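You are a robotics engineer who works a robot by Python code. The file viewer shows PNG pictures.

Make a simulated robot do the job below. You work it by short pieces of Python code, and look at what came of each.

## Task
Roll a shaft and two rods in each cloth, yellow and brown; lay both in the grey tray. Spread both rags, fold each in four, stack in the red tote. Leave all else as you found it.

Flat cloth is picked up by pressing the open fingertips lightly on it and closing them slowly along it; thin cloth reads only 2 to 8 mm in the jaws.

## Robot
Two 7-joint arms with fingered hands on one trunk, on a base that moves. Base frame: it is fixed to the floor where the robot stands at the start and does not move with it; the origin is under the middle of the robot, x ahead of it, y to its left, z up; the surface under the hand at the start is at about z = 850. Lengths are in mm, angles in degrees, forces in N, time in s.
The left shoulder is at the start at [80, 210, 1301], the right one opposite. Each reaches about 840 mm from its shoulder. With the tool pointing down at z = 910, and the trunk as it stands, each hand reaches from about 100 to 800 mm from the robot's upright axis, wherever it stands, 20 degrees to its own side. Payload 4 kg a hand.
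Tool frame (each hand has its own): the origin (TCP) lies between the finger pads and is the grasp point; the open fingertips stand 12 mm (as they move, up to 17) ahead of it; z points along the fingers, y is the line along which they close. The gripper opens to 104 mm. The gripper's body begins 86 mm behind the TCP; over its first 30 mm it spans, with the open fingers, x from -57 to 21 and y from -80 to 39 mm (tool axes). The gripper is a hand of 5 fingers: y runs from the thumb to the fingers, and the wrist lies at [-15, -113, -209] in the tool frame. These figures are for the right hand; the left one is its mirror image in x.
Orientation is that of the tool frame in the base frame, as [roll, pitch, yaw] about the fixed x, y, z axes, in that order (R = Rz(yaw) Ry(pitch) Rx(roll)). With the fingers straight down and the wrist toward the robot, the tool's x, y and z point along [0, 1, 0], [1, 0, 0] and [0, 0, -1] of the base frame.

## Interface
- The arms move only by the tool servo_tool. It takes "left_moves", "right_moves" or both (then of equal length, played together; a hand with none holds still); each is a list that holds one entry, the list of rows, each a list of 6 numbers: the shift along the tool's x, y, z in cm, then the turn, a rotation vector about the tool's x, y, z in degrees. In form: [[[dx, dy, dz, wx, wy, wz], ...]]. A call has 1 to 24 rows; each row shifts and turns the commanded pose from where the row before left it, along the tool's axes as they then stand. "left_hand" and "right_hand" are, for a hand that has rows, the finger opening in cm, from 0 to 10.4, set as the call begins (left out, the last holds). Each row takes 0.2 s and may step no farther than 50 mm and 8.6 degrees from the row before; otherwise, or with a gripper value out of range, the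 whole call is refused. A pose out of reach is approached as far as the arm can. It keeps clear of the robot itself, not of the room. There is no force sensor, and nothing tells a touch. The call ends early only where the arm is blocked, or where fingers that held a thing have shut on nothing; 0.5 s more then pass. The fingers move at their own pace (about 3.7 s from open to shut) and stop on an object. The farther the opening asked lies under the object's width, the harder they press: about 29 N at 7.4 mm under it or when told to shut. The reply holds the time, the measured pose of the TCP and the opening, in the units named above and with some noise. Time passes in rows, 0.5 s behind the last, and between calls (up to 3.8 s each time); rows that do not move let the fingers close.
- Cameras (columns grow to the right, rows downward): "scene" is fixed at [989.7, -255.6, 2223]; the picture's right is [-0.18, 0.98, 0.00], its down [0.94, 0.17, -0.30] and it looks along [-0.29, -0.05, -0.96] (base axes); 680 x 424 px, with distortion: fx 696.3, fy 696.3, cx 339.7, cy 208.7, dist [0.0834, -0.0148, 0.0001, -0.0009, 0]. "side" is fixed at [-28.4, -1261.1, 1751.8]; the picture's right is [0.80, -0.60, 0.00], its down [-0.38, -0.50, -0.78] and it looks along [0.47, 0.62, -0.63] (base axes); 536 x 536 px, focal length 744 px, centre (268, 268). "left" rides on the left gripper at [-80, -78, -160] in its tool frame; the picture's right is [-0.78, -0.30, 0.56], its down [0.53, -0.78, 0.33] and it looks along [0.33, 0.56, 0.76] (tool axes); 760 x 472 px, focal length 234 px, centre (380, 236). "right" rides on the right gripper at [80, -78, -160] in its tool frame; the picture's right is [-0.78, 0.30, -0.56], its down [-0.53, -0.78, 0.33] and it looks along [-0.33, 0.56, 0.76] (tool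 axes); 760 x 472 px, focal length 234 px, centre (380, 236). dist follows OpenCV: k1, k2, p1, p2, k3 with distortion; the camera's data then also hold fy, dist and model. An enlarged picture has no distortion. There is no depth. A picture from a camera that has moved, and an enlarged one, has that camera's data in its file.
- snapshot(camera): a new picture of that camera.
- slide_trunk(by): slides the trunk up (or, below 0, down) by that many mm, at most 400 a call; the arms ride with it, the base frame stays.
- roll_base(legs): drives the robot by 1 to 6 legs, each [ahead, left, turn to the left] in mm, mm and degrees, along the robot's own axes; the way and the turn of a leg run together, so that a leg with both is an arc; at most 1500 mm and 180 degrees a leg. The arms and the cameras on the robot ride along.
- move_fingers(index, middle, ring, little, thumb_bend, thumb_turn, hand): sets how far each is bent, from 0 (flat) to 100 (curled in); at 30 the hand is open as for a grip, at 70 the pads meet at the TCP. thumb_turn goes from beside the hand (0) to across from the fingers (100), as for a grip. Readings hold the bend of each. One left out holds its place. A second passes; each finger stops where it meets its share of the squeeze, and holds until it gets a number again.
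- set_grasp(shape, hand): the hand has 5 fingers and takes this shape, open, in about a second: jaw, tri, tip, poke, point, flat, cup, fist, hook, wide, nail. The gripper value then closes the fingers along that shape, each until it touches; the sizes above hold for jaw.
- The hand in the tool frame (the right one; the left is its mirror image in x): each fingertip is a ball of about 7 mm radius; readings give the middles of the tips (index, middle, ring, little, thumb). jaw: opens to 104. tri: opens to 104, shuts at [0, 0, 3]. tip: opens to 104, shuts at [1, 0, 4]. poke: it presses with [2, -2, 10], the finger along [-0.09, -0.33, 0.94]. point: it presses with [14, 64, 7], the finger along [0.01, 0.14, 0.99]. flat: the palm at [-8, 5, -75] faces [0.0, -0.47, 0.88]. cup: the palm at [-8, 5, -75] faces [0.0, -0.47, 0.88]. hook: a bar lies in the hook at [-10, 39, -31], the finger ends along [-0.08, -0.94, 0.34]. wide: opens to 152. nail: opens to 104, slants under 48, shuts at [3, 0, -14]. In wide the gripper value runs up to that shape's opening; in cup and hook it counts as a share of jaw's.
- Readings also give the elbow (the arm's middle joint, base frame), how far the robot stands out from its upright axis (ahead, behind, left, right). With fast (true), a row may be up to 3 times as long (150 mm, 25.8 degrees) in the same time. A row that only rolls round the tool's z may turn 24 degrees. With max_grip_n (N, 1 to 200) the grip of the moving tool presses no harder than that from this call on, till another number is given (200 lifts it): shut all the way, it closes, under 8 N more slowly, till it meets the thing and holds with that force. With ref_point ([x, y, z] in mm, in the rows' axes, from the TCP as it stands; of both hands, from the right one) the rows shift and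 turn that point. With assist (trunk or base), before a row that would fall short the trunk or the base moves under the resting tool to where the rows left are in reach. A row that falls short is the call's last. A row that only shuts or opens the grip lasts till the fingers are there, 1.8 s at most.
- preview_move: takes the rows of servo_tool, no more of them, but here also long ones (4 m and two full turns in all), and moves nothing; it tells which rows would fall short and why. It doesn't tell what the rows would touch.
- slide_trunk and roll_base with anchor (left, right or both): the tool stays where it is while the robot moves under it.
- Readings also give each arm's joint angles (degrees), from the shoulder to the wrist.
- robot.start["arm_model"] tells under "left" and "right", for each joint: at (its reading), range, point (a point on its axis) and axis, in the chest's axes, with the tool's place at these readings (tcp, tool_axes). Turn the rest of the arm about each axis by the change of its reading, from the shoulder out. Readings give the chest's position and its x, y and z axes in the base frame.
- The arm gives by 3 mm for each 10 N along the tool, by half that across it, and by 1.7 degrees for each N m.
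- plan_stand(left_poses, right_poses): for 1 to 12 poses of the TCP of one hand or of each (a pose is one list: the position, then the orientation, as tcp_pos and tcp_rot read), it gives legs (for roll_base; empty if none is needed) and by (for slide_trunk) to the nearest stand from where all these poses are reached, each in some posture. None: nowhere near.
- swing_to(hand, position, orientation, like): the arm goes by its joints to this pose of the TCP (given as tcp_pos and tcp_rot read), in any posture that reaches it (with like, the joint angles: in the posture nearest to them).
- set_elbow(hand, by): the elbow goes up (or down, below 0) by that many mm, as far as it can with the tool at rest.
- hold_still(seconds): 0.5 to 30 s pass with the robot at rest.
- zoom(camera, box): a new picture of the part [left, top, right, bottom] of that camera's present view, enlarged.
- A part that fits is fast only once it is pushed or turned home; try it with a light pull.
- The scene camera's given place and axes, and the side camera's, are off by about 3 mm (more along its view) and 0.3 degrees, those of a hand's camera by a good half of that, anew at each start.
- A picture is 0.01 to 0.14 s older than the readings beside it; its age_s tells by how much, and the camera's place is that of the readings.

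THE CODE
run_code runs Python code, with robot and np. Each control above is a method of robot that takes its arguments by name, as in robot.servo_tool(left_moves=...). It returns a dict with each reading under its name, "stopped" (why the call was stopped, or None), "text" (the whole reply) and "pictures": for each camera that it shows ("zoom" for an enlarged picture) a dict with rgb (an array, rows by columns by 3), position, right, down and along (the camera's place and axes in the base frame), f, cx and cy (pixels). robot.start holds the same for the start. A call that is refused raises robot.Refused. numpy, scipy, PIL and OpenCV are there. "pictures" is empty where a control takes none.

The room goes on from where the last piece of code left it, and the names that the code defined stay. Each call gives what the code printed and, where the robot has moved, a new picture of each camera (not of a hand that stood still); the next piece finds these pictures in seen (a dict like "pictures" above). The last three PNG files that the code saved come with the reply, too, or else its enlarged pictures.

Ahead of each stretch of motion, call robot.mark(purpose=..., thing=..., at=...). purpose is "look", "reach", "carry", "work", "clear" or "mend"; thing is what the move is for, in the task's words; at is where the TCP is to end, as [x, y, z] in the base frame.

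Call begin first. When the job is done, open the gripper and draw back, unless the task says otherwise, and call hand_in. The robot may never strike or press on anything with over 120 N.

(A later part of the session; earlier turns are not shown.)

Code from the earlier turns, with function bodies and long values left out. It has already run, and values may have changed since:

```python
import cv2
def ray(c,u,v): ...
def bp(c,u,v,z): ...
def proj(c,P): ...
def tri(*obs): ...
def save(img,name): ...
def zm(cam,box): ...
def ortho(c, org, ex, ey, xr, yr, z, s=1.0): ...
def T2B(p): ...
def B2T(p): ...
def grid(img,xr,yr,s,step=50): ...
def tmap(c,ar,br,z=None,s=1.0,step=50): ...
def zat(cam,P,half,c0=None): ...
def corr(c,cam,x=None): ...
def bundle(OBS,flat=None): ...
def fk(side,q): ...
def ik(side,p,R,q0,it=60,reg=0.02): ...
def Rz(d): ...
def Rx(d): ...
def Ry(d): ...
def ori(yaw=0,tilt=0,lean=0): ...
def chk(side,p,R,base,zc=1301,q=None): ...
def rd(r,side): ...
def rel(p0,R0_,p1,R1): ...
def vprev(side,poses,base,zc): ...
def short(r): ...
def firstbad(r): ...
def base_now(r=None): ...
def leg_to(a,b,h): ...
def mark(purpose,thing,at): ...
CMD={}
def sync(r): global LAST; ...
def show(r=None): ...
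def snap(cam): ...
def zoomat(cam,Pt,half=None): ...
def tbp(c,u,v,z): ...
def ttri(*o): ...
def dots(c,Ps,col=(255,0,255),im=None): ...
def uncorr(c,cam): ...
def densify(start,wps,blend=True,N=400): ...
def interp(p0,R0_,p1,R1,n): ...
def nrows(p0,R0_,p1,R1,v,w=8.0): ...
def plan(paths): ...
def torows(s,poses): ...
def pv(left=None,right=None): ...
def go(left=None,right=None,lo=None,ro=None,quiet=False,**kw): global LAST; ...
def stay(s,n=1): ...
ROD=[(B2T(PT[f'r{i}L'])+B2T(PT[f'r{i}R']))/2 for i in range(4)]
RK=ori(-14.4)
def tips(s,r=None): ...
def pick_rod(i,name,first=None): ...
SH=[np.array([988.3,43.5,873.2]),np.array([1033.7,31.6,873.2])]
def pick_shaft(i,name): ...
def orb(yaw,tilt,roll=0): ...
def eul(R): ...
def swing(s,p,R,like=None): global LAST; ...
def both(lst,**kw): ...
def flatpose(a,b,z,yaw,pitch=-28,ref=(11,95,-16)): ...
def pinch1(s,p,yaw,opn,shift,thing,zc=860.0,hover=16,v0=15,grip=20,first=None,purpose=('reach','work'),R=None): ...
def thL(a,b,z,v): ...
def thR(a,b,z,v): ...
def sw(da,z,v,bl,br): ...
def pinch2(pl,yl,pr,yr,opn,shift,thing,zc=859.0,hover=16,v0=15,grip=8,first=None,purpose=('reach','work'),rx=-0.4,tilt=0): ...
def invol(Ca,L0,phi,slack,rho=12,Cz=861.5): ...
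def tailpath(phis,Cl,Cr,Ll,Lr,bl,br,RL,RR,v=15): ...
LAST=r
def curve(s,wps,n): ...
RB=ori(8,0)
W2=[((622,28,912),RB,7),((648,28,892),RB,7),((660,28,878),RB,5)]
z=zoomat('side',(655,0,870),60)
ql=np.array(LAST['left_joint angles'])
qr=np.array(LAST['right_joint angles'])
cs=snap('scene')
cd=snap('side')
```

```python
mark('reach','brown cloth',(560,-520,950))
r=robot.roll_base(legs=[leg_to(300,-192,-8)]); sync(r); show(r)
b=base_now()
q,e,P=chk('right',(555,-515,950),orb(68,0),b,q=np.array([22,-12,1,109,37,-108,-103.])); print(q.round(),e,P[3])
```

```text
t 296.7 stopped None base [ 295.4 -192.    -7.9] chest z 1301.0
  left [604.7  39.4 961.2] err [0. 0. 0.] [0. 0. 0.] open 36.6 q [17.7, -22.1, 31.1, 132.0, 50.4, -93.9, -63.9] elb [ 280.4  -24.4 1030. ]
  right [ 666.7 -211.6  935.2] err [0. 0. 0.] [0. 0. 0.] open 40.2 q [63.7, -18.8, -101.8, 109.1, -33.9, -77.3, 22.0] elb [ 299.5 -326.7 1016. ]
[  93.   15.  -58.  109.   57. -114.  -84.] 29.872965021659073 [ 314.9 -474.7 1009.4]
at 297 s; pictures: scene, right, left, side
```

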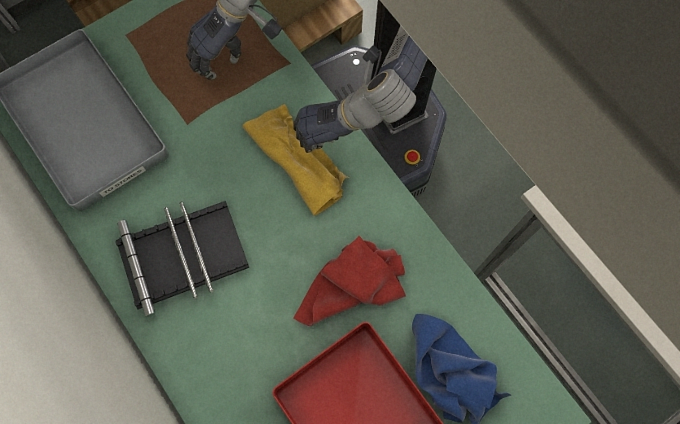

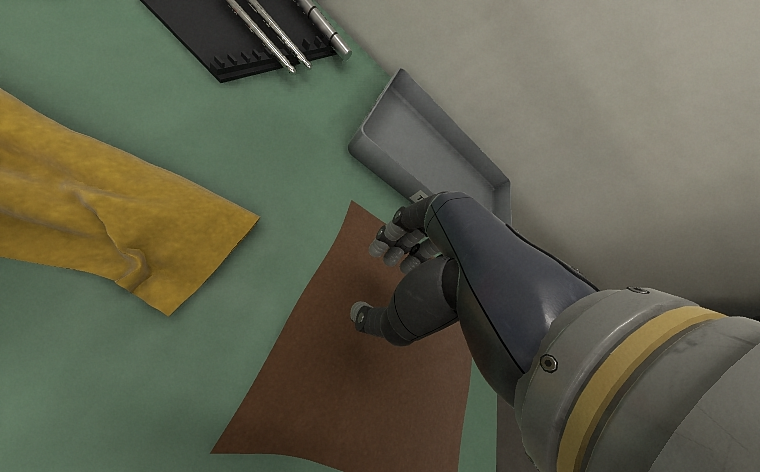

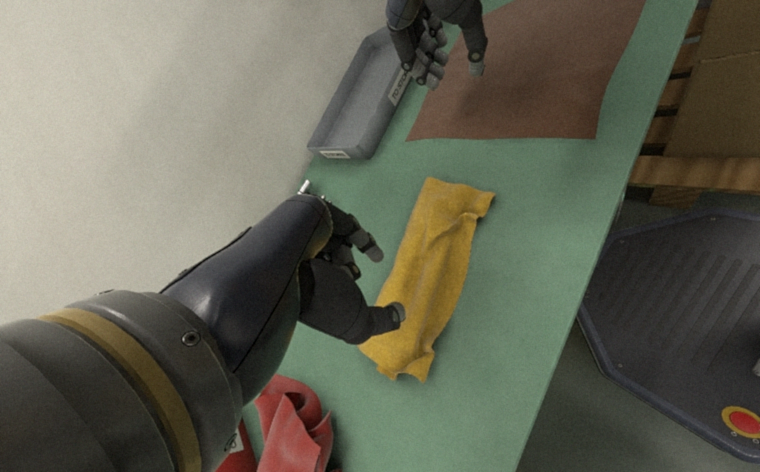

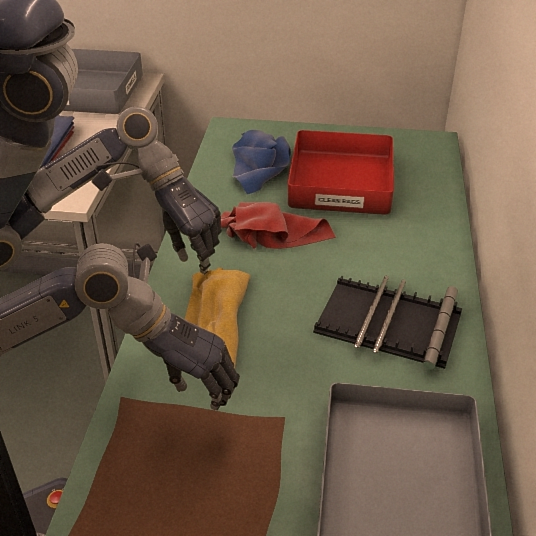

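```python
b=base_now()
for p,R in [((560,-520,955),orb(25,0)),((560,-520,955),orb(35,0,-15)),((560,-520,950),orb(40,0,-20)),((535,-408,860),orb(80,0)),((535,-408,860),orb(80,0,-10)),((535,-408,900),orb(80,0)),((535,-408,860),orb(70,0)),((590,-408,920),orb(80,0)),((590,-408,920),orb(80,0,-10)),((650,-408,870),orb(80,10)),((650,-408,870),orb(80,10,-10))]:
    q,e,P=chk('right',p,R,b,q=np.array([22,-12,1,109,37,-108,-103.])); print(p,q.round(),round(e,1),P[3].round())
print(LAST['text'])
```

```text
(560, -520, 955) [  29.   -5.   17.  123.   40. -106.  -64.] 0.0 [ 311. -377. 1004.]
(560, -520, 955) [  24.   -8.   12.  129.   28. -101.  -72.] 0.0 [ 293. -373. 1007.]
(560, -520, 950) [  22.   -9.   10.  129.   23. -100.  -76.] 0.0 [ 287. -373. 1009.]
(535, -408, 860) [   3.  -12.   17.  108.   40. -106.  -99.] 0.0 [ 267. -389. 1012.]
(535, -408, 860) [   5.  -14.    7.  114.   29. -102.  -95.] 0.0 [ 255. -387. 1015.]
(535, -408, 900) [  -1.  -10.   22.  115.   42. -113.  -94.] 0.0 [ 277. -394. 1009.]
(535, -408, 860) [   7.  -16.   15.  111.   41. -100.  -93.] 0.0 [ 249. -380. 1018.]
(590, -408, 920) [  27.    3.  -10.  109.   41. -114.  -88.] 9.1 [ 338. -409. 1001.]
(590, -408, 920) [  19.    2.   -9.  113.   30. -114.  -85.] 0.0 [ 333. -408. 1001.]
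(650, -408, 870) [  34.   18.  -30.   84.   46. -106.  -80.] 0.0 [ 393. -467. 1011.]
(650, -408, 870) [  26.   16.  -27.   88.   35. -106.  -76.] 0.0 [ 395. -455. 1009.]
time: 296.7
left_tcp_pos: [461.0, -393.3, 961.2]
left_tcp_rot: [175.7, -2.5, 8.0]
left_opening: 36.6
left_shape: tip
left_bend: [55.0, 93.0, 95.0, 96.0, 57.0, 100.0]
left_fingertips: [[-1.0, 26.0, 4.5], [8.8, -3.9, -46.5], [24.1, -6.6, -54.5], [37.3, -9.2, -62.1], [0.1, -26.7, 3.5]]
left_joint angles: [17.7, -22.1, 31.1, 132.0, 50.4, -93.9, -63.9]
left_elbow: [184.0, -213.0, 1030.0]
right_tcp_pos: [330.4, -616.5, 935.2]
right_tcp_rot: [179.9, -0.1, 45.8]
right_opening: 40.2
right_shape: jaw
right_bend: [55.0, 54.0, 55.0, 55.0, 54.0, 100.0]
right_fingertips: [[5.9, 27.5, 3.8], [-10.5, 28.4, 4.2], [-28.0, 27.4, 0.4], [-41.1, 28.6, -12.4], [0.3, -28.3, 3.3]]
right_joint angles: [63.7, -18.8, -101.8, 109.1, -33.9, -77.3, 22.0]
right_elbow: [-13.0, -443.0, 1016.0]
trunk travel left (down, up): [-676.0, 164.0]
robot x, y, heading: [77.9, -343.6, -52.1]
stands out: [430.0, 270.0, 400.0, 300.0]
chest position: [81.0, -344.5, 1301.0]
chest axes: [[0.614, -0.7893, -0.0009], [0.7893, 0.614, 0.0007], [0.0, -0.0012, 1.0]]
at 297 s; pictures: none, as the robot has not moved
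```

```python
mark('reach','brown cloth',(560,-520,955))
swing('right',(560,-520,955),orb(35,0,-15),like=[24,-8,12,129,28,-101,-72])
mark('reach','first rod',ROD[2])
LAST=robot.set_grasp(shape='jaw',hand='left')
print(LAST['left_opening'],ROD[2],ROD[3],SH[1])
p=ROD[2]+RK@np.array([-1.5,-2.3,0])+[0,-1,0]
W=[(p+[-22,0,48],RK,36)]
pv(left=W+[(p+[0,0,2.5],RK,4),(p+[0,0,60],RK,4),((720,-150,940),ori(-8,0),30),((572,-309,890),ori(0,0),30),((572,-309,861.5),ori(0,0),30)])
```

```text
t 300.4 stopped None base [ 295.4 -191.9   -7.9] chest z 1301.3
  left [604.6  40.2 961. ] err [-0.1  0.8 -0.2] [0. 0. 0.] open 36.6 q [17.7, -22.1, 31.1, 131.9, 50.4, -93.8, -63.9] elb [ 280.4  -24.4 1030. ]
  right [ 560.3 -520.4  955. ] err [ 0.3 -0.4  0. ] [ 0.1  0.1 -0.1] open 40.2 q [24.2, -8.6, 12.8, 129.0, 28.4, -102.0, -72.8] elb [ 296.1 -370.5 1008. ]
96.6 [915.4  62.5 868.9] [948.1  54.4 868.9] [1033.7   31.6  873.2]
preview: every row is in reach
at 301 s; pictures: scene, right, left, side
```

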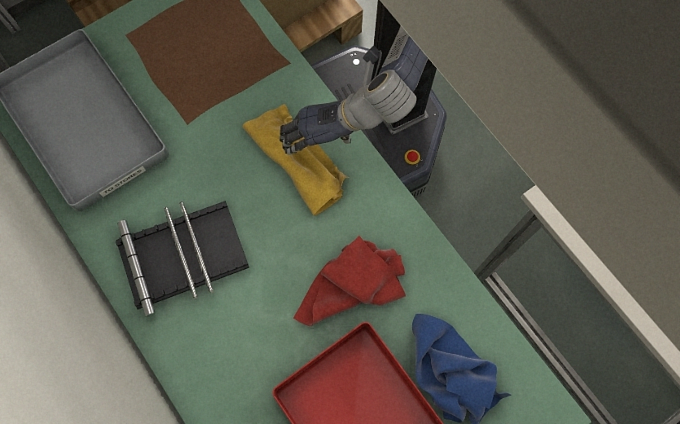

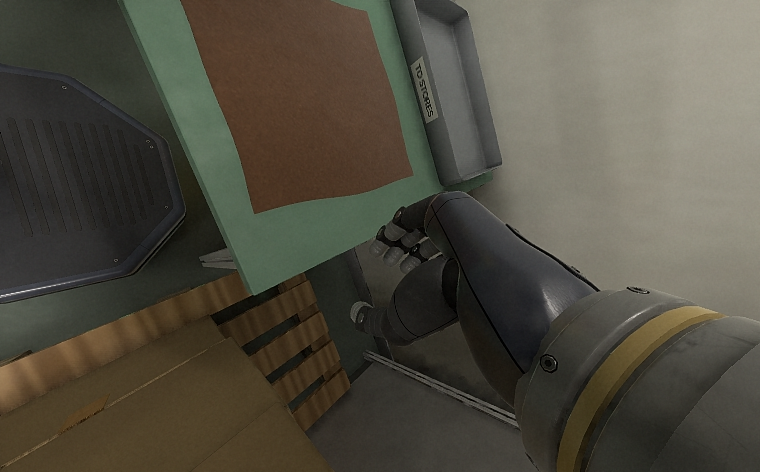

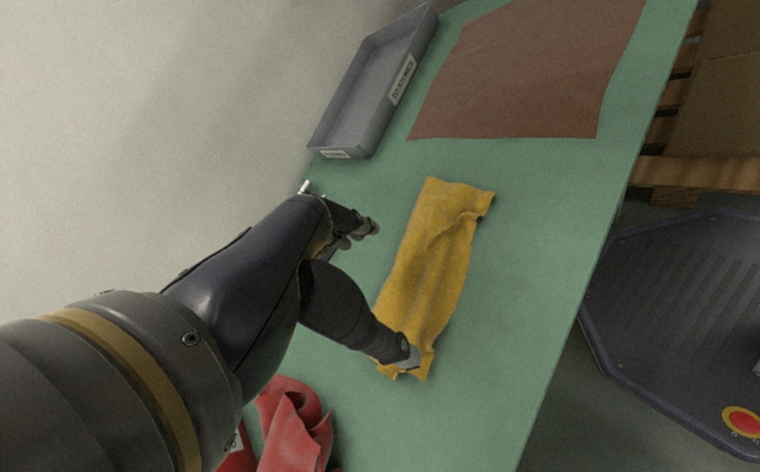

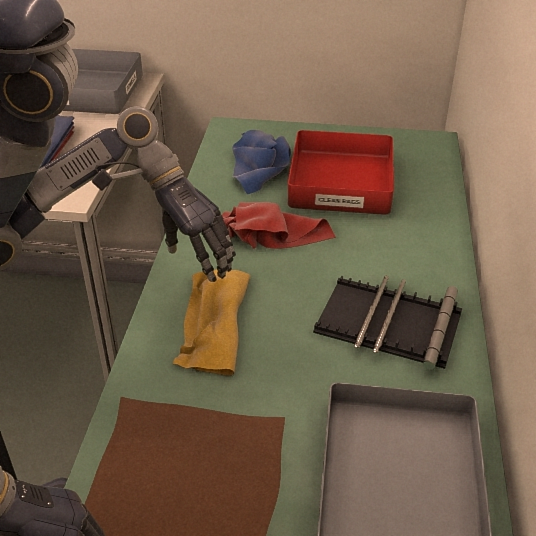

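```python
p=ROD[2]+RK@np.array([-1.5,-2.3,0])+[0,-1,0]
mark('reach','first rod',p+[0,0,2.5])
go(left=curve('left',[(p+[-60,0,75],RK),(p+[0,0,50],RK),(p+[0,0,24],RK)],15),lo=18)
cl=snap('left'); ax=Rz(-14.4)@np.array([0,1.,0])
im=dots(cl,[ROD[i]+ax*t for i in(2,3) for t in(-100,-50,0,50,100)]+[SH[1]+ax*t for t in(-100,0,100)]+[(526,-176,851),(789,-182,851)])
save(cv2.resize(im,None,fx=1.8,fy=1.8,interpolation=cv2.INTER_CUBIC),'left.png'); print(tips('left'))
```

```text
t 305.5 stopped None base [ 295.4 -191.9   -7.9] chest z 1301.2
  left [912.8  61.5 892.9] err [0.  0.9 0. ] [-0.2  0.1 -0.1] open 17.1 q [8.8, 28.6, 19.5, 73.5, 11.9, -70.1, -36.1] elb [ 532.5    3.2 1029. ]
  right [ 560.2 -520.   954.6] err [ 0.2 -0.  -0.4] [ 0.2  0.2 -0.2] open 40.2 q [24.4, -8.9, 12.8, 129.2, 28.5, -102.0, -72.8] elb [ 294.  -369.7 1008. ]
[[926.4  51.4 888.3]
 [931.3  68.2 889.7]
 [936.3  83.6 892.9]
 [941.7  98.  904.5]
 [896.4  65.6 889.7]]
at 305 s; pictures: scene, left, side, left.png
```

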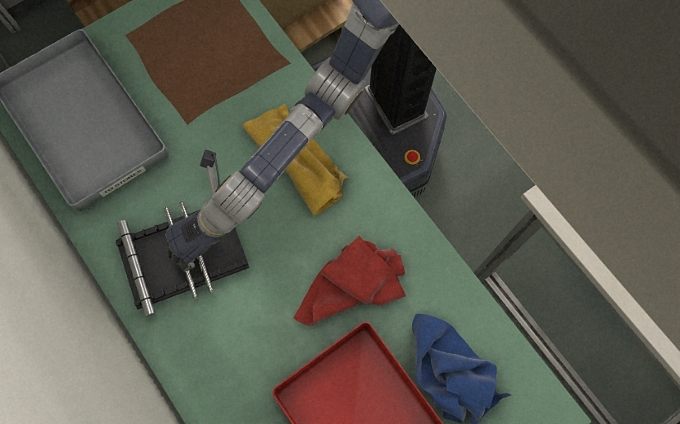

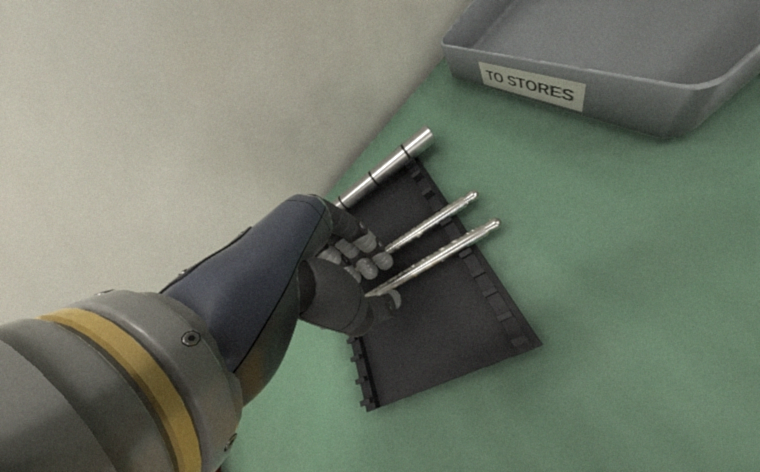

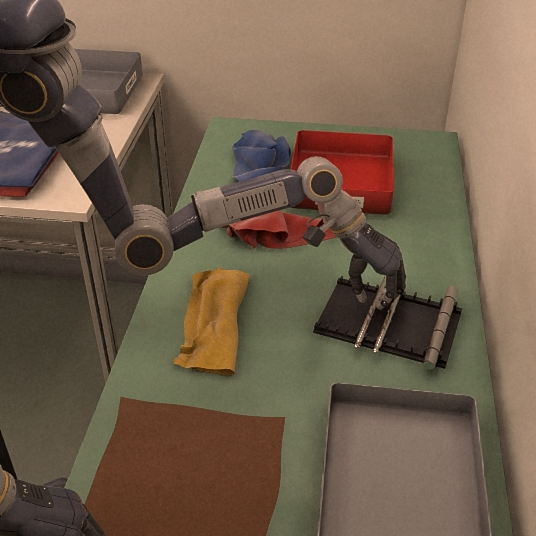

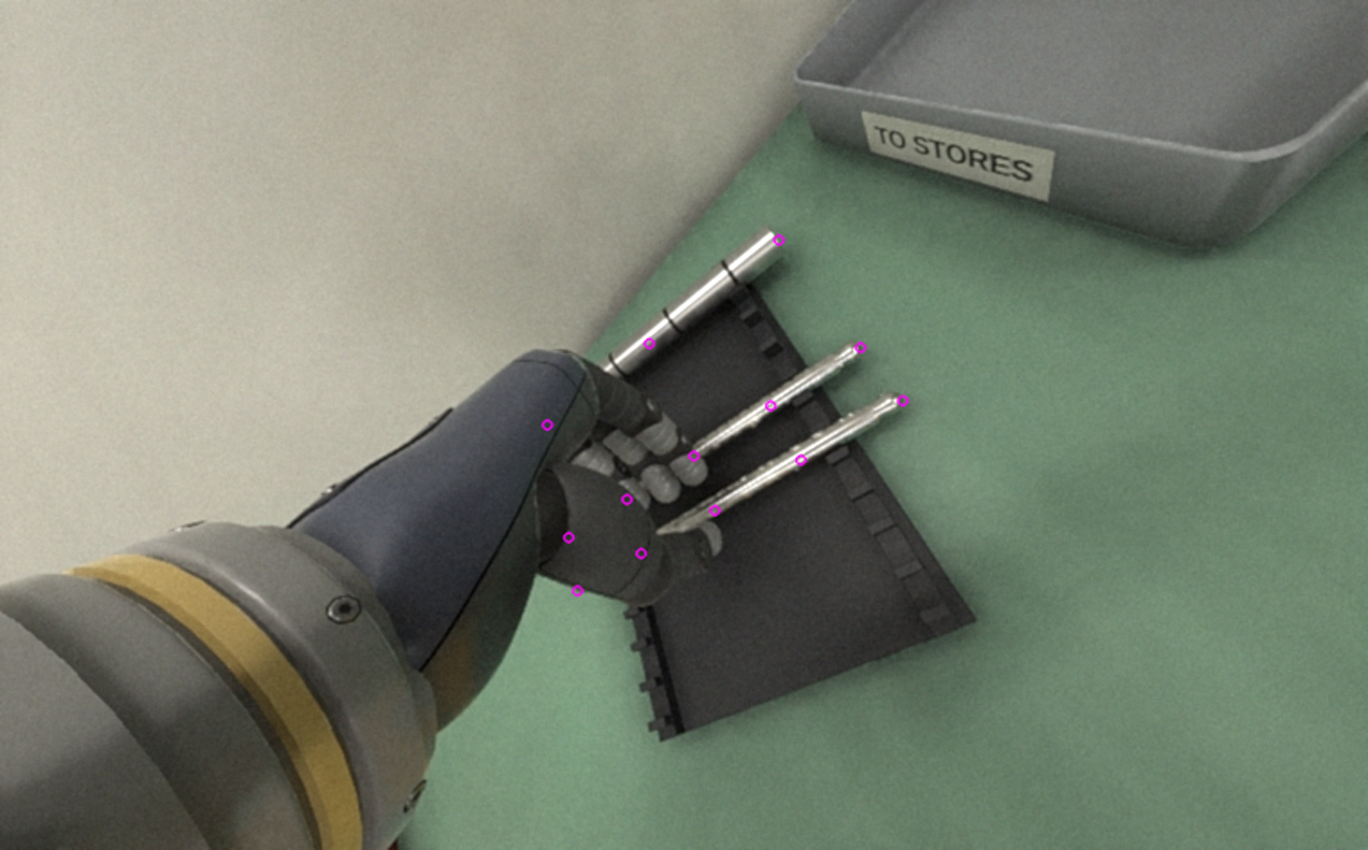

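```python
go(left=[(p+[0,0,10],RK,7),(p+[0,0,2.5],RK,4)],quiet=True)
go(left=stay('left'),lo=0,max_grip_n=12); print(LAST['left_fingertips'])
RP=ori(0,0)
tg=np.array([574,-311,861.5])
mark('carry','first rod',tg)
W=[(p+[0,0,12],RK,5),(p+[0,0,28],RK,9)]
go(left=W,quiet=True); print(LAST['left_opening'])
W=curve('left',[(p+[-10,0,75],RK),((720,-110,945),ori(-8,0)),(tg+[10,10,55],RP),(tg+[0,0,16],RP)],22)
assert pv(left=W)
go(left=W)
cl=snap('left'); cr=snap('right')
save(tmap(cl,(500,700),(-460,-160),868,3,25),'left.png')
save(tmap(cr,(500,700),(-460,-160),868,3,25),'right.png'); print(tips('left'))
```

```text
t 307.9 stopped None base [ 295.5 -192.    -7.9] chest z 1301.2
  left [913.2  60.9 872.6] err [0.4 0.2 1.2] [-0.  -0.1 -0.2] open 6.3 q [8.8, 27.4, 19.5, 71.0, 12.8, -66.4, -37.3] elb [ 526.9    3.3 1026. ]
  right [ 560.3 -520.2  954.6] err [ 0.3 -0.2 -0.4] [ 0.2  0.2 -0.2] open 40.2 q [24.4, -8.9, 12.8, 129.2, 28.5, -102.0, -72.8] elb [ 294.  -369.7 1008. ]
[[-6.0, 10.1, 4.2], [10.7, 11.3, 2.7], [28.6, 9.5, 0.4], [43.2, 6.8, -12.0], [0.7, -10.2, 2.8]]
6.0
preview: every row is in reach
t 314.4 stopped None base [ 295.4 -191.9   -7.9] chest z 1301.2
  left [ 573.5 -311.3  877.5] err [-0.5 -0.3  0. ] [ 0.1 -0.   0. ] open 6.3 q [-46.7, 8.5, -28.5, 95.1, -33.0, -96.4, 77.4] elb [ 429.1   -9.5 1002. ]
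  right [ 560.2 -520.9  954.3] err [ 0.2 -0.9 -0.7] [ 0.2  0.2 -0.2] open 40.2 q [24.3, -8.7, 12.7, 129.0, 28.4, -102.0, -72.7] elb [ 294.7 -370.4 1008. ]
[[ 583.6 -317.3  873.3]
 [ 584.8 -300.6  874.8]
 [ 582.4 -284.3  876.5]
 [ 580.3 -268.1  889.6]
 [ 563.4 -311.4  875.6]]
at 314 s; pictures: scene, left, side, left.png, right.png
```

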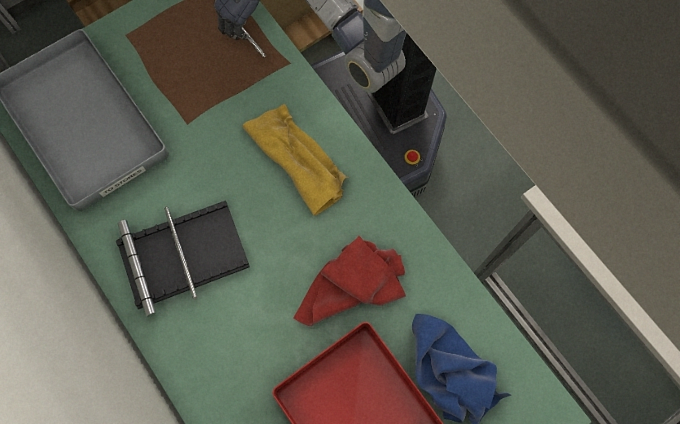

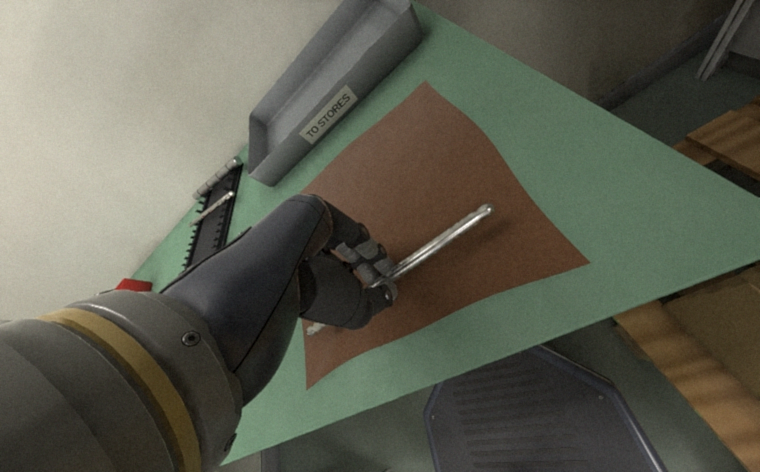

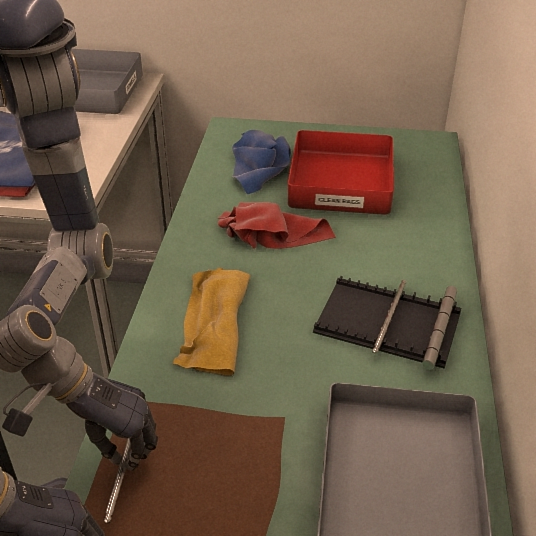

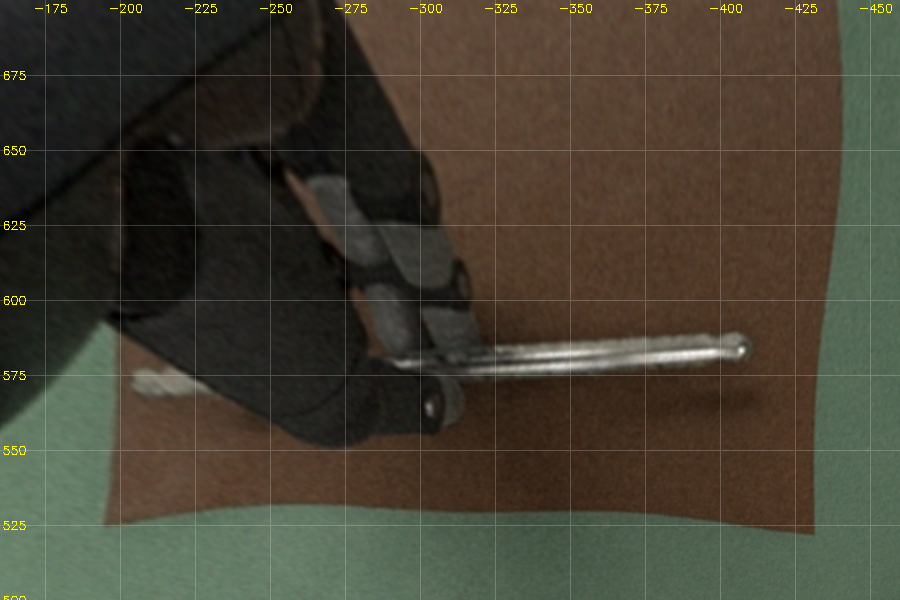

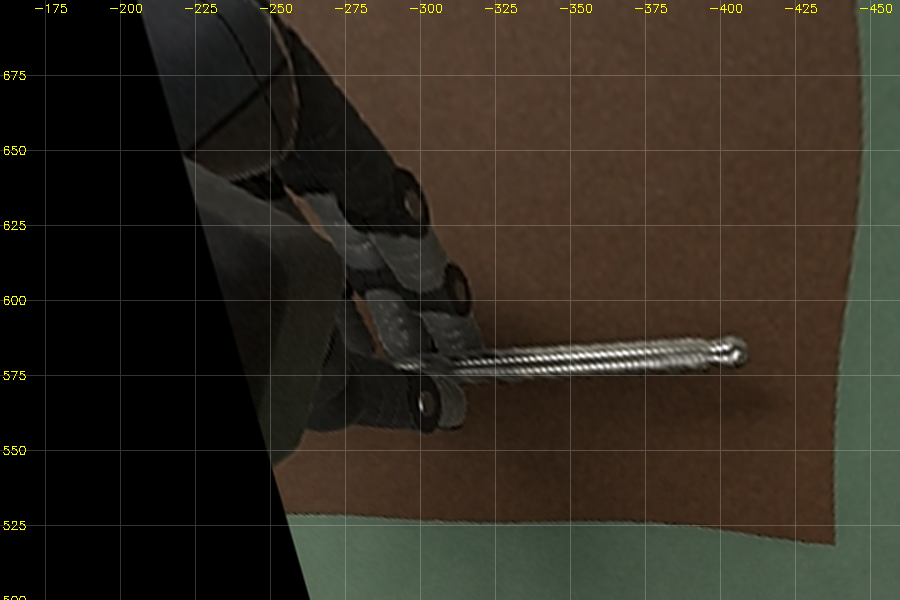

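```python
RP=ori(-3.5,0); tg=np.array([573,-311,861.5])
go(left=[(tg+[0,0,6],RP,6),(tg,RP,3)],quiet=True)
mark('clear','first rod',tg+[0,0,40])
go(left=stay('left'),lo=18,quiet=True)
p=ROD[3]+RK@np.array([-1.5,-2.3,0])+[0,-1,0]
go(left=[(tg+[0,0,14],RP,7)],quiet=True)
mark('reach','second rod',p+[0,0,2.5])
W=curve('left',[(tg+[5,5,65],RP),((730,-110,950),ori(-9,0)),(p+[-15,-5,70],RK),(p+[0,0,22],RK)],19)+[(p+[0,0,10],RK,7),(p+[0,0,2.5],RK,4)]
assert pv(left=W)
go(left=W,quiet=True)
go(left=stay('left'),lo=0,max_grip_n=12); print(LAST['left_fingertips'])
save(tmap(snap('right'),(500,700),(-460,-160),856,3,25),'right.png')
save(tmap(snap('scene'),(500,700),(-460,-160),856,3,25),'map.png')
```

```text
!! time: 317.8
left_tcp_pos: [193.8, -621.9, 875.6]
left_tcp_rot: [-179.9, -0.2, 42.6]
left_opening: 16.5
left_shape: jaw
left_bend: [64.0, 63.0, 63.0, 63.0, 64.0, 100.0]
left_fingertips: [[-5.5, 16.1, 4.1], [10.7, 15.9, 4.4], [28.1, 16.6, -0.2], [42.5, 18.2, -12.2], [0.3, -16.8, 2.6]]
left_joint angles: [-45.9, 7.1, -28.5, 96.2, -32.9, -93.9, 74.2]
left_elbow: [303.0, -298.0, 1001.0]
right_tcp_pos: [38.4, -763.9, 954.4]
right_tcp_rot: [-171.2, 12.0, 81.6]
right_opening: 40.2
right_shape: jaw
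right_bend: [55.0, 54.0, 55.0, 55.0, 54.0, 100.0]
right_fingertips: [[5.9, 27.5, 3.8], [-10.5, 28.4, 4.2], [-28.0, 27.4, 0.4], [-41.1, 28.6, -12.4], [0.3, -28.3, 3.3]]
right_joint angles: [24.3, -8.7, 12.7, 129.0, 28.4, -102.0, -72.7]
right_elbow: [-46.0, -471.0, 1008.0]
left joints allow a turn about the tool's z of: [270.0, -40.0]
trunk travel left (down, up): [-676.0, 164.0]
robot x, y, heading: [78.0, -343.5, -52.1]
stands out: [370.0, 270.0, 300.0, 380.0]
chest position: [81.2, -344.7, 1301.2]
chest axes: [[0.6141, -0.7892, -0.0011], [0.7892, 0.6141, 0.0007], [0.0001, -0.0013, 1.0]]
stopped in row 2 (left hand): the held thing left the tool; the commanded pose is now the measured one
preview: every row is in reach
t 324.7 stopped None base [ 295.3 -191.9   -7.9] chest z 1301.2
  left [943.6  55.1 871.8] err [-1.9  2.7  0.4] [0.1 0.3 0.1] open 8.4 q [11.2, 32.8, 14.7, 62.8, 12.1, -63.4, -34.7] elb [ 551.7   10.7 1039. ]
  right [ 560.3 -520.1  954.6] err [ 0.3 -0.1 -0.4] [ 0.2  0.2 -0.2] open 40.2 q [24.4, -8.9, 12.8, 129.2, 28.5, -102.0, -72.8] elb [ 294.  -369.7 1008. ]
[[-5.7, 11.1, 4.2], [11.2, 11.7, 3.8], [26.9, 13.3, 0.1], [41.8, 8.4, -11.7], [0.4, -8.1, 1.7]]
at 325 s; pictures: scene, left, side, right.png, map.png
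```

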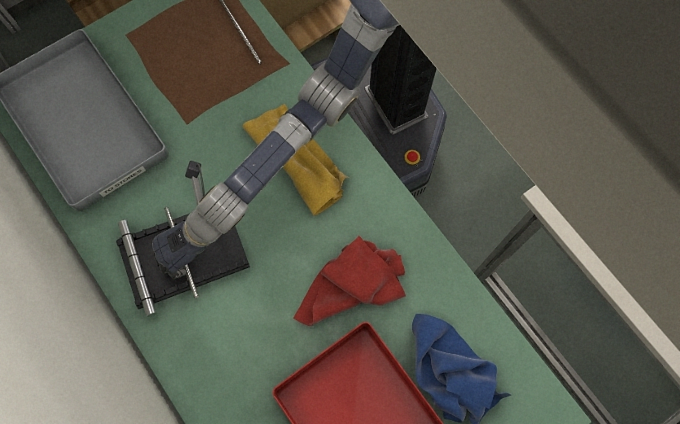

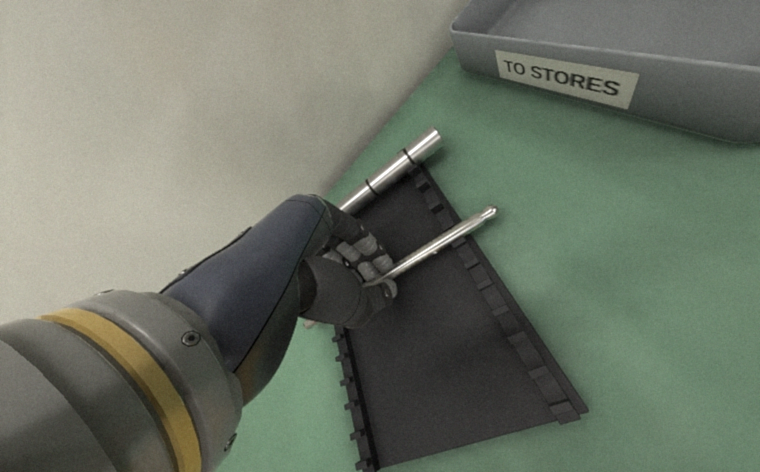

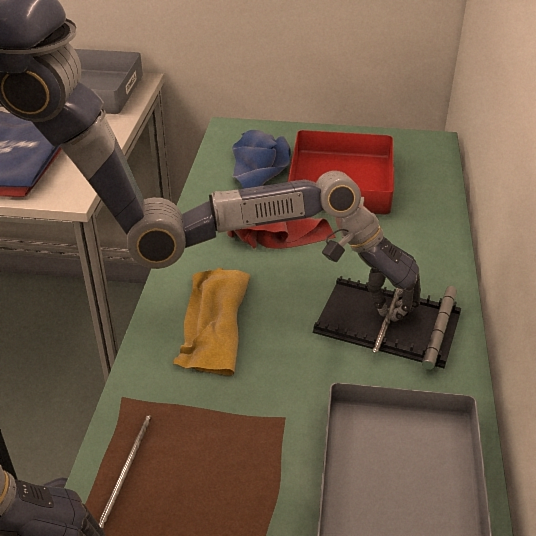

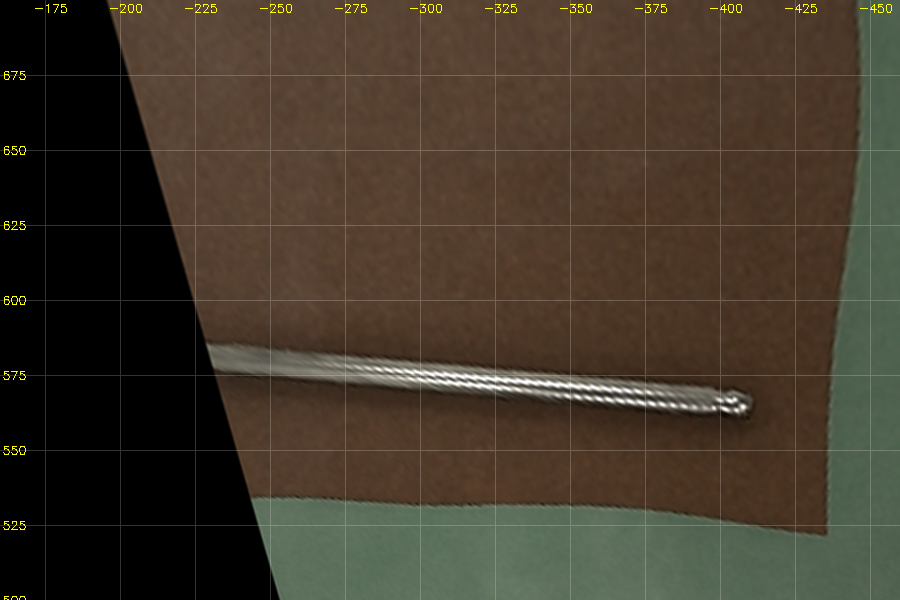

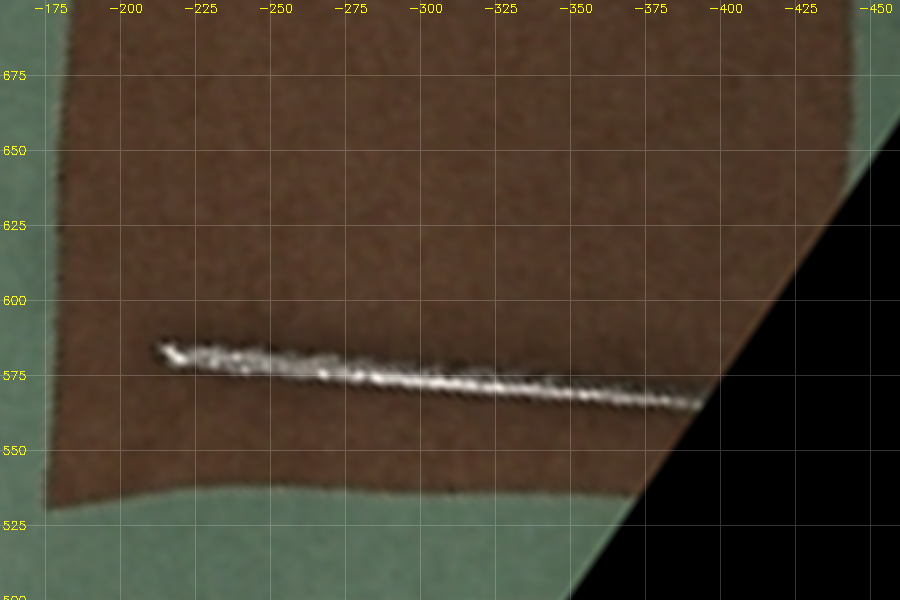

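```python
RP=ori(0,0); tg=np.array([601,-311,861.5])
mark('carry','second rod',tg)
go(left=[(p+[0,0,12],RK,5),(p+[0,0,28],RK,9)])
e=rd(LAST,'left')[0]-CMD['left'][0]; print(e)
if np.abs(e[:2]).max()>1.2: CMD['left']=(CMD['left'][0]+[e[0],e[1],0],CMD['left'][1])
W=curve('left',[(p+[-10,0,75],RK),((745,-115,945),ori(-8,0)),(tg+[10,10,55],RP),(tg+[0,0,16],RP)],22)
assert pv(left=W)
go(left=W)
save(tmap(snap('left'),(500,700),(-460,-160),874,3,25),'left.png')
```

```text
t 325.9 stopped None base [ 295.4 -191.9   -7.9] chest z 1301.2
  left [943.1  54.9 897.6] err [-2.4  2.4  0.7] [0.1 0.3 0.2] open 8.1 q [11.1, 33.6, 14.4, 66.5, 11.3, -67.7, -33.1] elb [ 555.3   11.3 1041. ]
  right [ 560.3 -520.   954.6] err [ 0.3  0.  -0.4] [ 0.2  0.2 -0.2] open 40.2 q [24.4, -8.9, 12.8, 129.2, 28.5, -102.0, -72.8] elb [ 294.  -369.7 1008. ]
[-2.4  2.4  0.7]
preview: every row is in reach
t 331.4 stopped None base [ 295.4 -191.9   -7.9] chest z 1301.2
  left [ 603.5 -313.1  877.3] err [ 2.5 -2.1 -0.2] [0.2 0.1 0.1] open 7.8 q [-44.7, 10.1, -25.3, 93.4, -31.8, -93.4, 73.4] elb [ 433.3  -15.2 1003. ]
  right [ 560.3 -521.   954.3] err [ 0.3 -1.  -0.7] [ 0.2  0.2 -0.2] open 40.2 q [24.3, -8.7, 12.7, 129.0, 28.4, -102.0, -72.7] elb [ 294.7 -370.4 1007.9]
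at 331 s; pictures: scene, left, side, left.png
```

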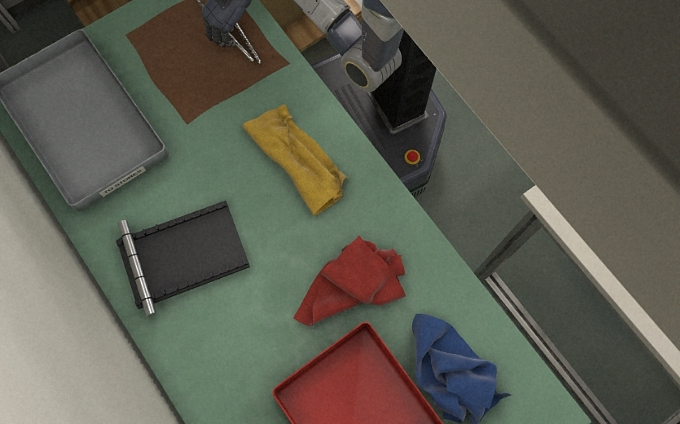

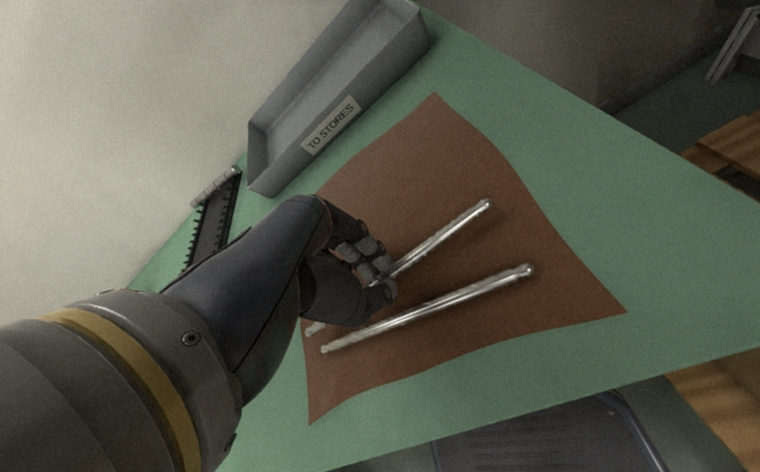

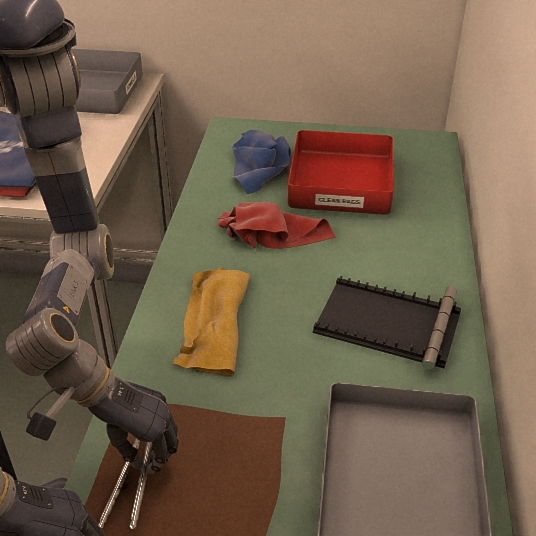

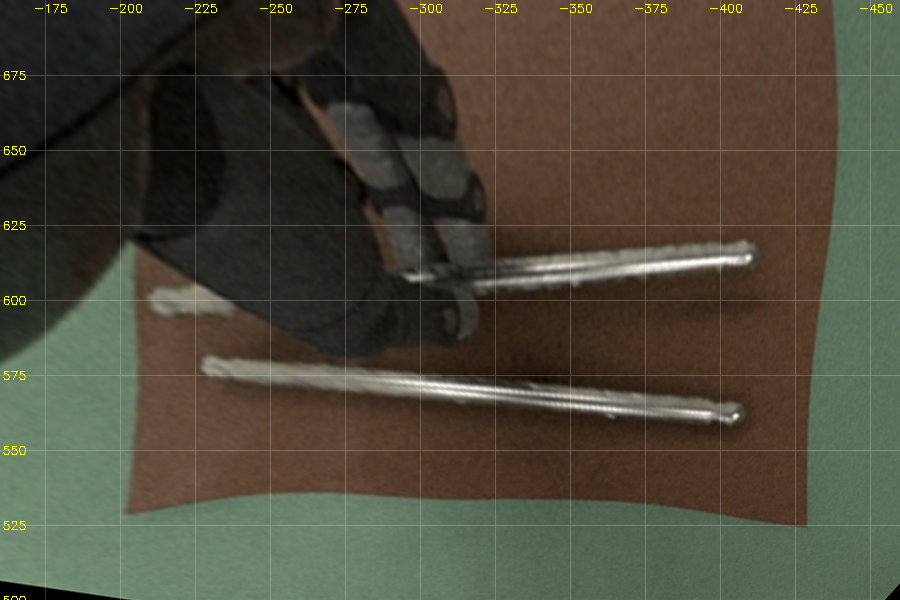

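```python
pm,Rm=rd(LAST,'left'); CMD['left']=(pm+[0,0,0.2],Rz(0.3)@CMD['left'][1])
RP=ori(-1,0); tg=np.array([599,-311.5,861.5])
go(left=[(tg+[0,0,6],RP,6),(tg,RP,3)],quiet=True)
mark('clear','second rod',tg+[0,0,40])
go(left=stay('left',3),lo=17,quiet=True)
r=go(left=[(tg+[0,0,14],RP,7)],quiet=True)
if r['stopped']: CMD['left']=rd(r,'left')
p=SH[1]+RK@np.array([-2,-1.0,0])+[0,-1,0]
mark('reach','shaft',p+[0,0,-1])
W=curve('left',[(tg+[5,5,65],RP),((780,-130,950),ori(-9,0)),(p+[-35,-8,65],RK),(p+[0,0,28],RK)],21)
assert pv(left=W+[(p+[0,0,-1],RK,4)])
go(left=W,lo=28)
cl=snap('left'); ax=Rz(-14.4)@np.array([0,1.,0])
im=dots(cl,[SH[1]+ax*t for t in(-100,-50,0,50,100)])
save(cv2.resize(im,None,fx=1.8,fy=1.8,interpolation=cv2.INTER_CUBIC),'left.png'); print(tips('left'))
save(tmap(snap('right'),(500,700),(-460,-160),856,3,25),'right.png')
```

```text
preview: every row is in reach
t 339.7 stopped None base [ 295.4 -191.9   -7.9] chest z 1300.9
  left [1032.    29.9  902. ] err [-0.2  0.9  0.8] [ 0.   0.1 -0. ] open 28.8 q [11.5, 51.7, 10.4, 37.6, 9.3, -55.6, -29.9] elb [ 628.2   18.1 1100. ]
  right [ 560.3 -520.   954.7] err [ 0.3  0.  -0.3] [ 0.2  0.2 -0.2] open 40.2 q [24.4, -8.9, 12.9, 129.3, 28.6, -102.1, -72.9] elb [ 294.  -369.7 1008. ]
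[[1050.5   19.   897.4]
 [1055.2   35.8  898.2]
 [1059.6   51.3  902.7]
 [1065.8   66.5  913.6]
 [1010.9   36.1  898.6]]
at 340 s; pictures: scene, left, side, left.png, right.png
```

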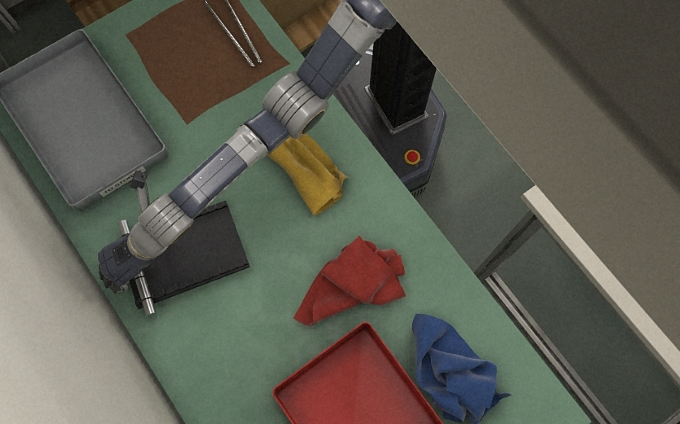

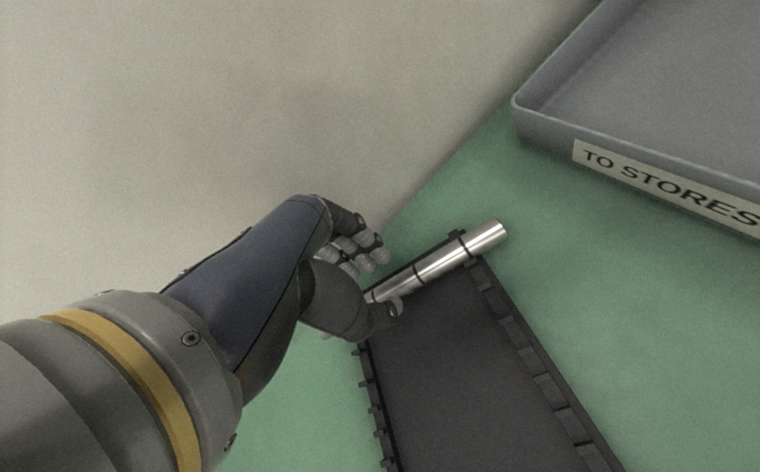

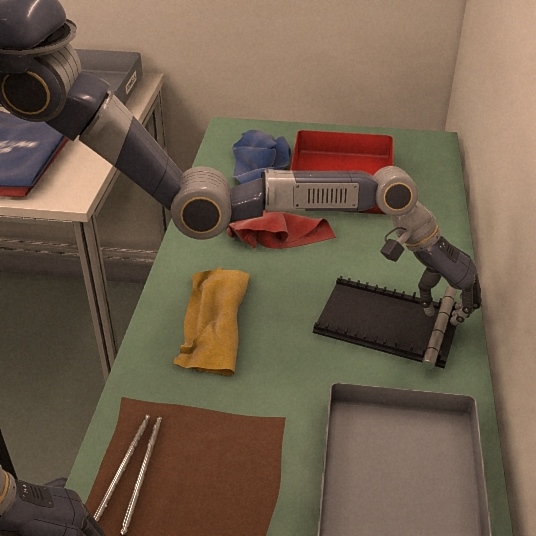

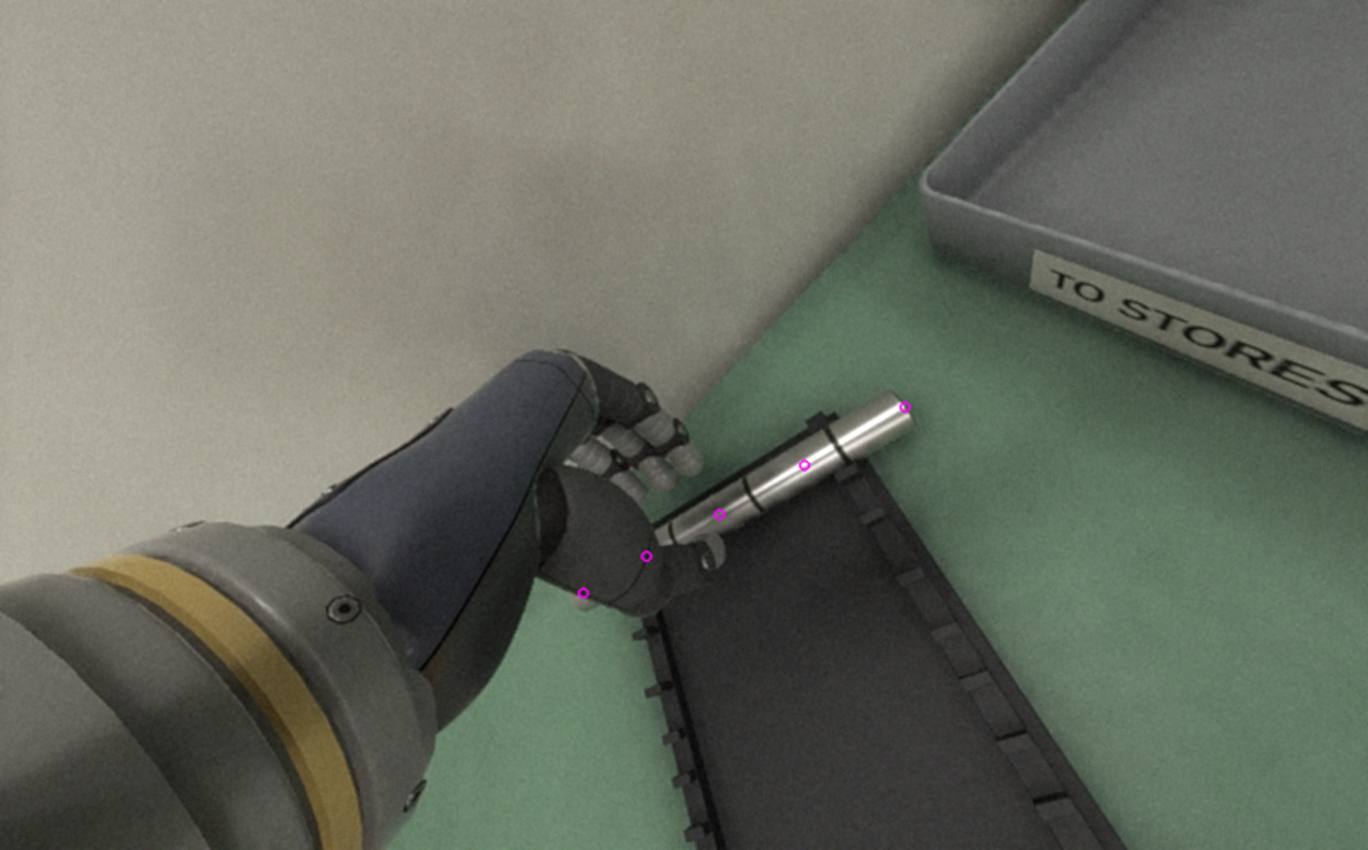

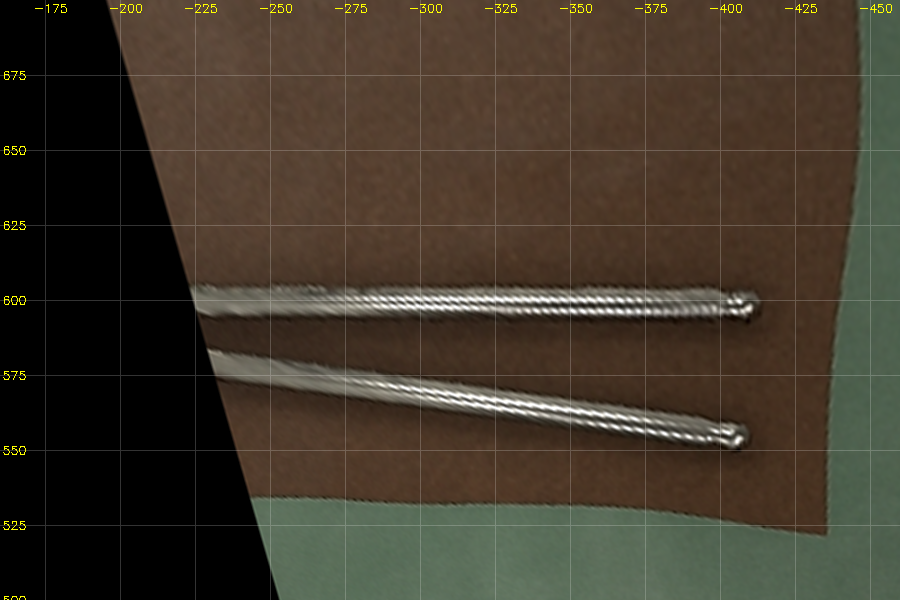

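```python
go(left=[(p+[0,0,10],RK,8),(p+[0,0,-1],RK,4)],quiet=True)
go(left=stay('left'),lo=0,max_grip_n=25); print(LAST['left_fingertips'])
RP=ori(-1,0); tg=np.array([629,-312,861.5])
mark('carry','shaft',tg)
r=go(left=[(p+[0,0,10],RK,5),(p+[0,0,28],RK,9)],quiet=True); print(LAST['left_opening'])
assert not r['stopped'] and LAST['left_opening']>10
W=curve('left',[(p+[-15,0,70],RK),((790,-120,950),ori(-8,0)),(tg+[10,10,60],RP),(tg+[0,0,20],RP)],24)
assert pv(left=W)
go(left=W)
save(tmap(snap('left'),(500,700),(-460,-160),882,3,25),'left.png'); print(tips('left'))
save(zoomat('side',(620,-300,875),60)['rgb'],'side.png')
```

```text
t 344.0 stopped None base [ 295.4 -191.9   -7.9] chest z 1300.8
  left [1031.7   28.   871.8] err [-0.6 -1.  -0.4] [ 0.   0.1 -0.2] open 12.9 q [11.7, 51.4, 10.6, 32.3, 10.2, -50.3, -31.8] elb [ 627.5   18.8 1099. ]
  right [ 560.5 -519.8  954.7] err [ 0.5  0.2 -0.3] [ 0.1  0.3 -0.1] open 40.2 q [24.4, -8.9, 12.9, 129.3, 28.6, -102.1, -72.9] elb [ 294.  -369.7 1008. ]
[[-6.9, 13.1, 3.8], [11.1, 12.9, 2.9], [27.0, 14.1, -0.1], [42.5, 9.7, -13.4], [-1.3, -12.9, 2.3]]
12.6
preview: every row is in reach
t 351.4 stopped None base [ 295.4 -191.9   -7.9] chest z 1300.9
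  left [ 627.8 -312.9  881.8] err [-1.2 -0.9  0.3] [ 0.3  0.3 -0.1] open 12.3 q [-44.1, 11.2, -21.3, 93.0, -30.8, -91.0, 68.2] elb [ 436.1  -19.5 1003. ]
  right [ 560.2 -520.9  954.3] err [ 0.2 -0.9 -0.7] [ 0.2  0.2 -0.2] open 40.2 q [24.3, -8.7, 12.8, 129.1, 28.4, -102.1, -72.7] elb [ 295.4 -369.7 1007. ]
[[ 640.3 -319.   877.2]
 [ 641.  -302.7  879.3]
 [ 641.  -285.7  881.8]
 [ 638.6 -271.7  894.8]
 [ 614.7 -312.2  880.4]]
at 351 s; pictures: scene, left, side, left.png, side.png
```

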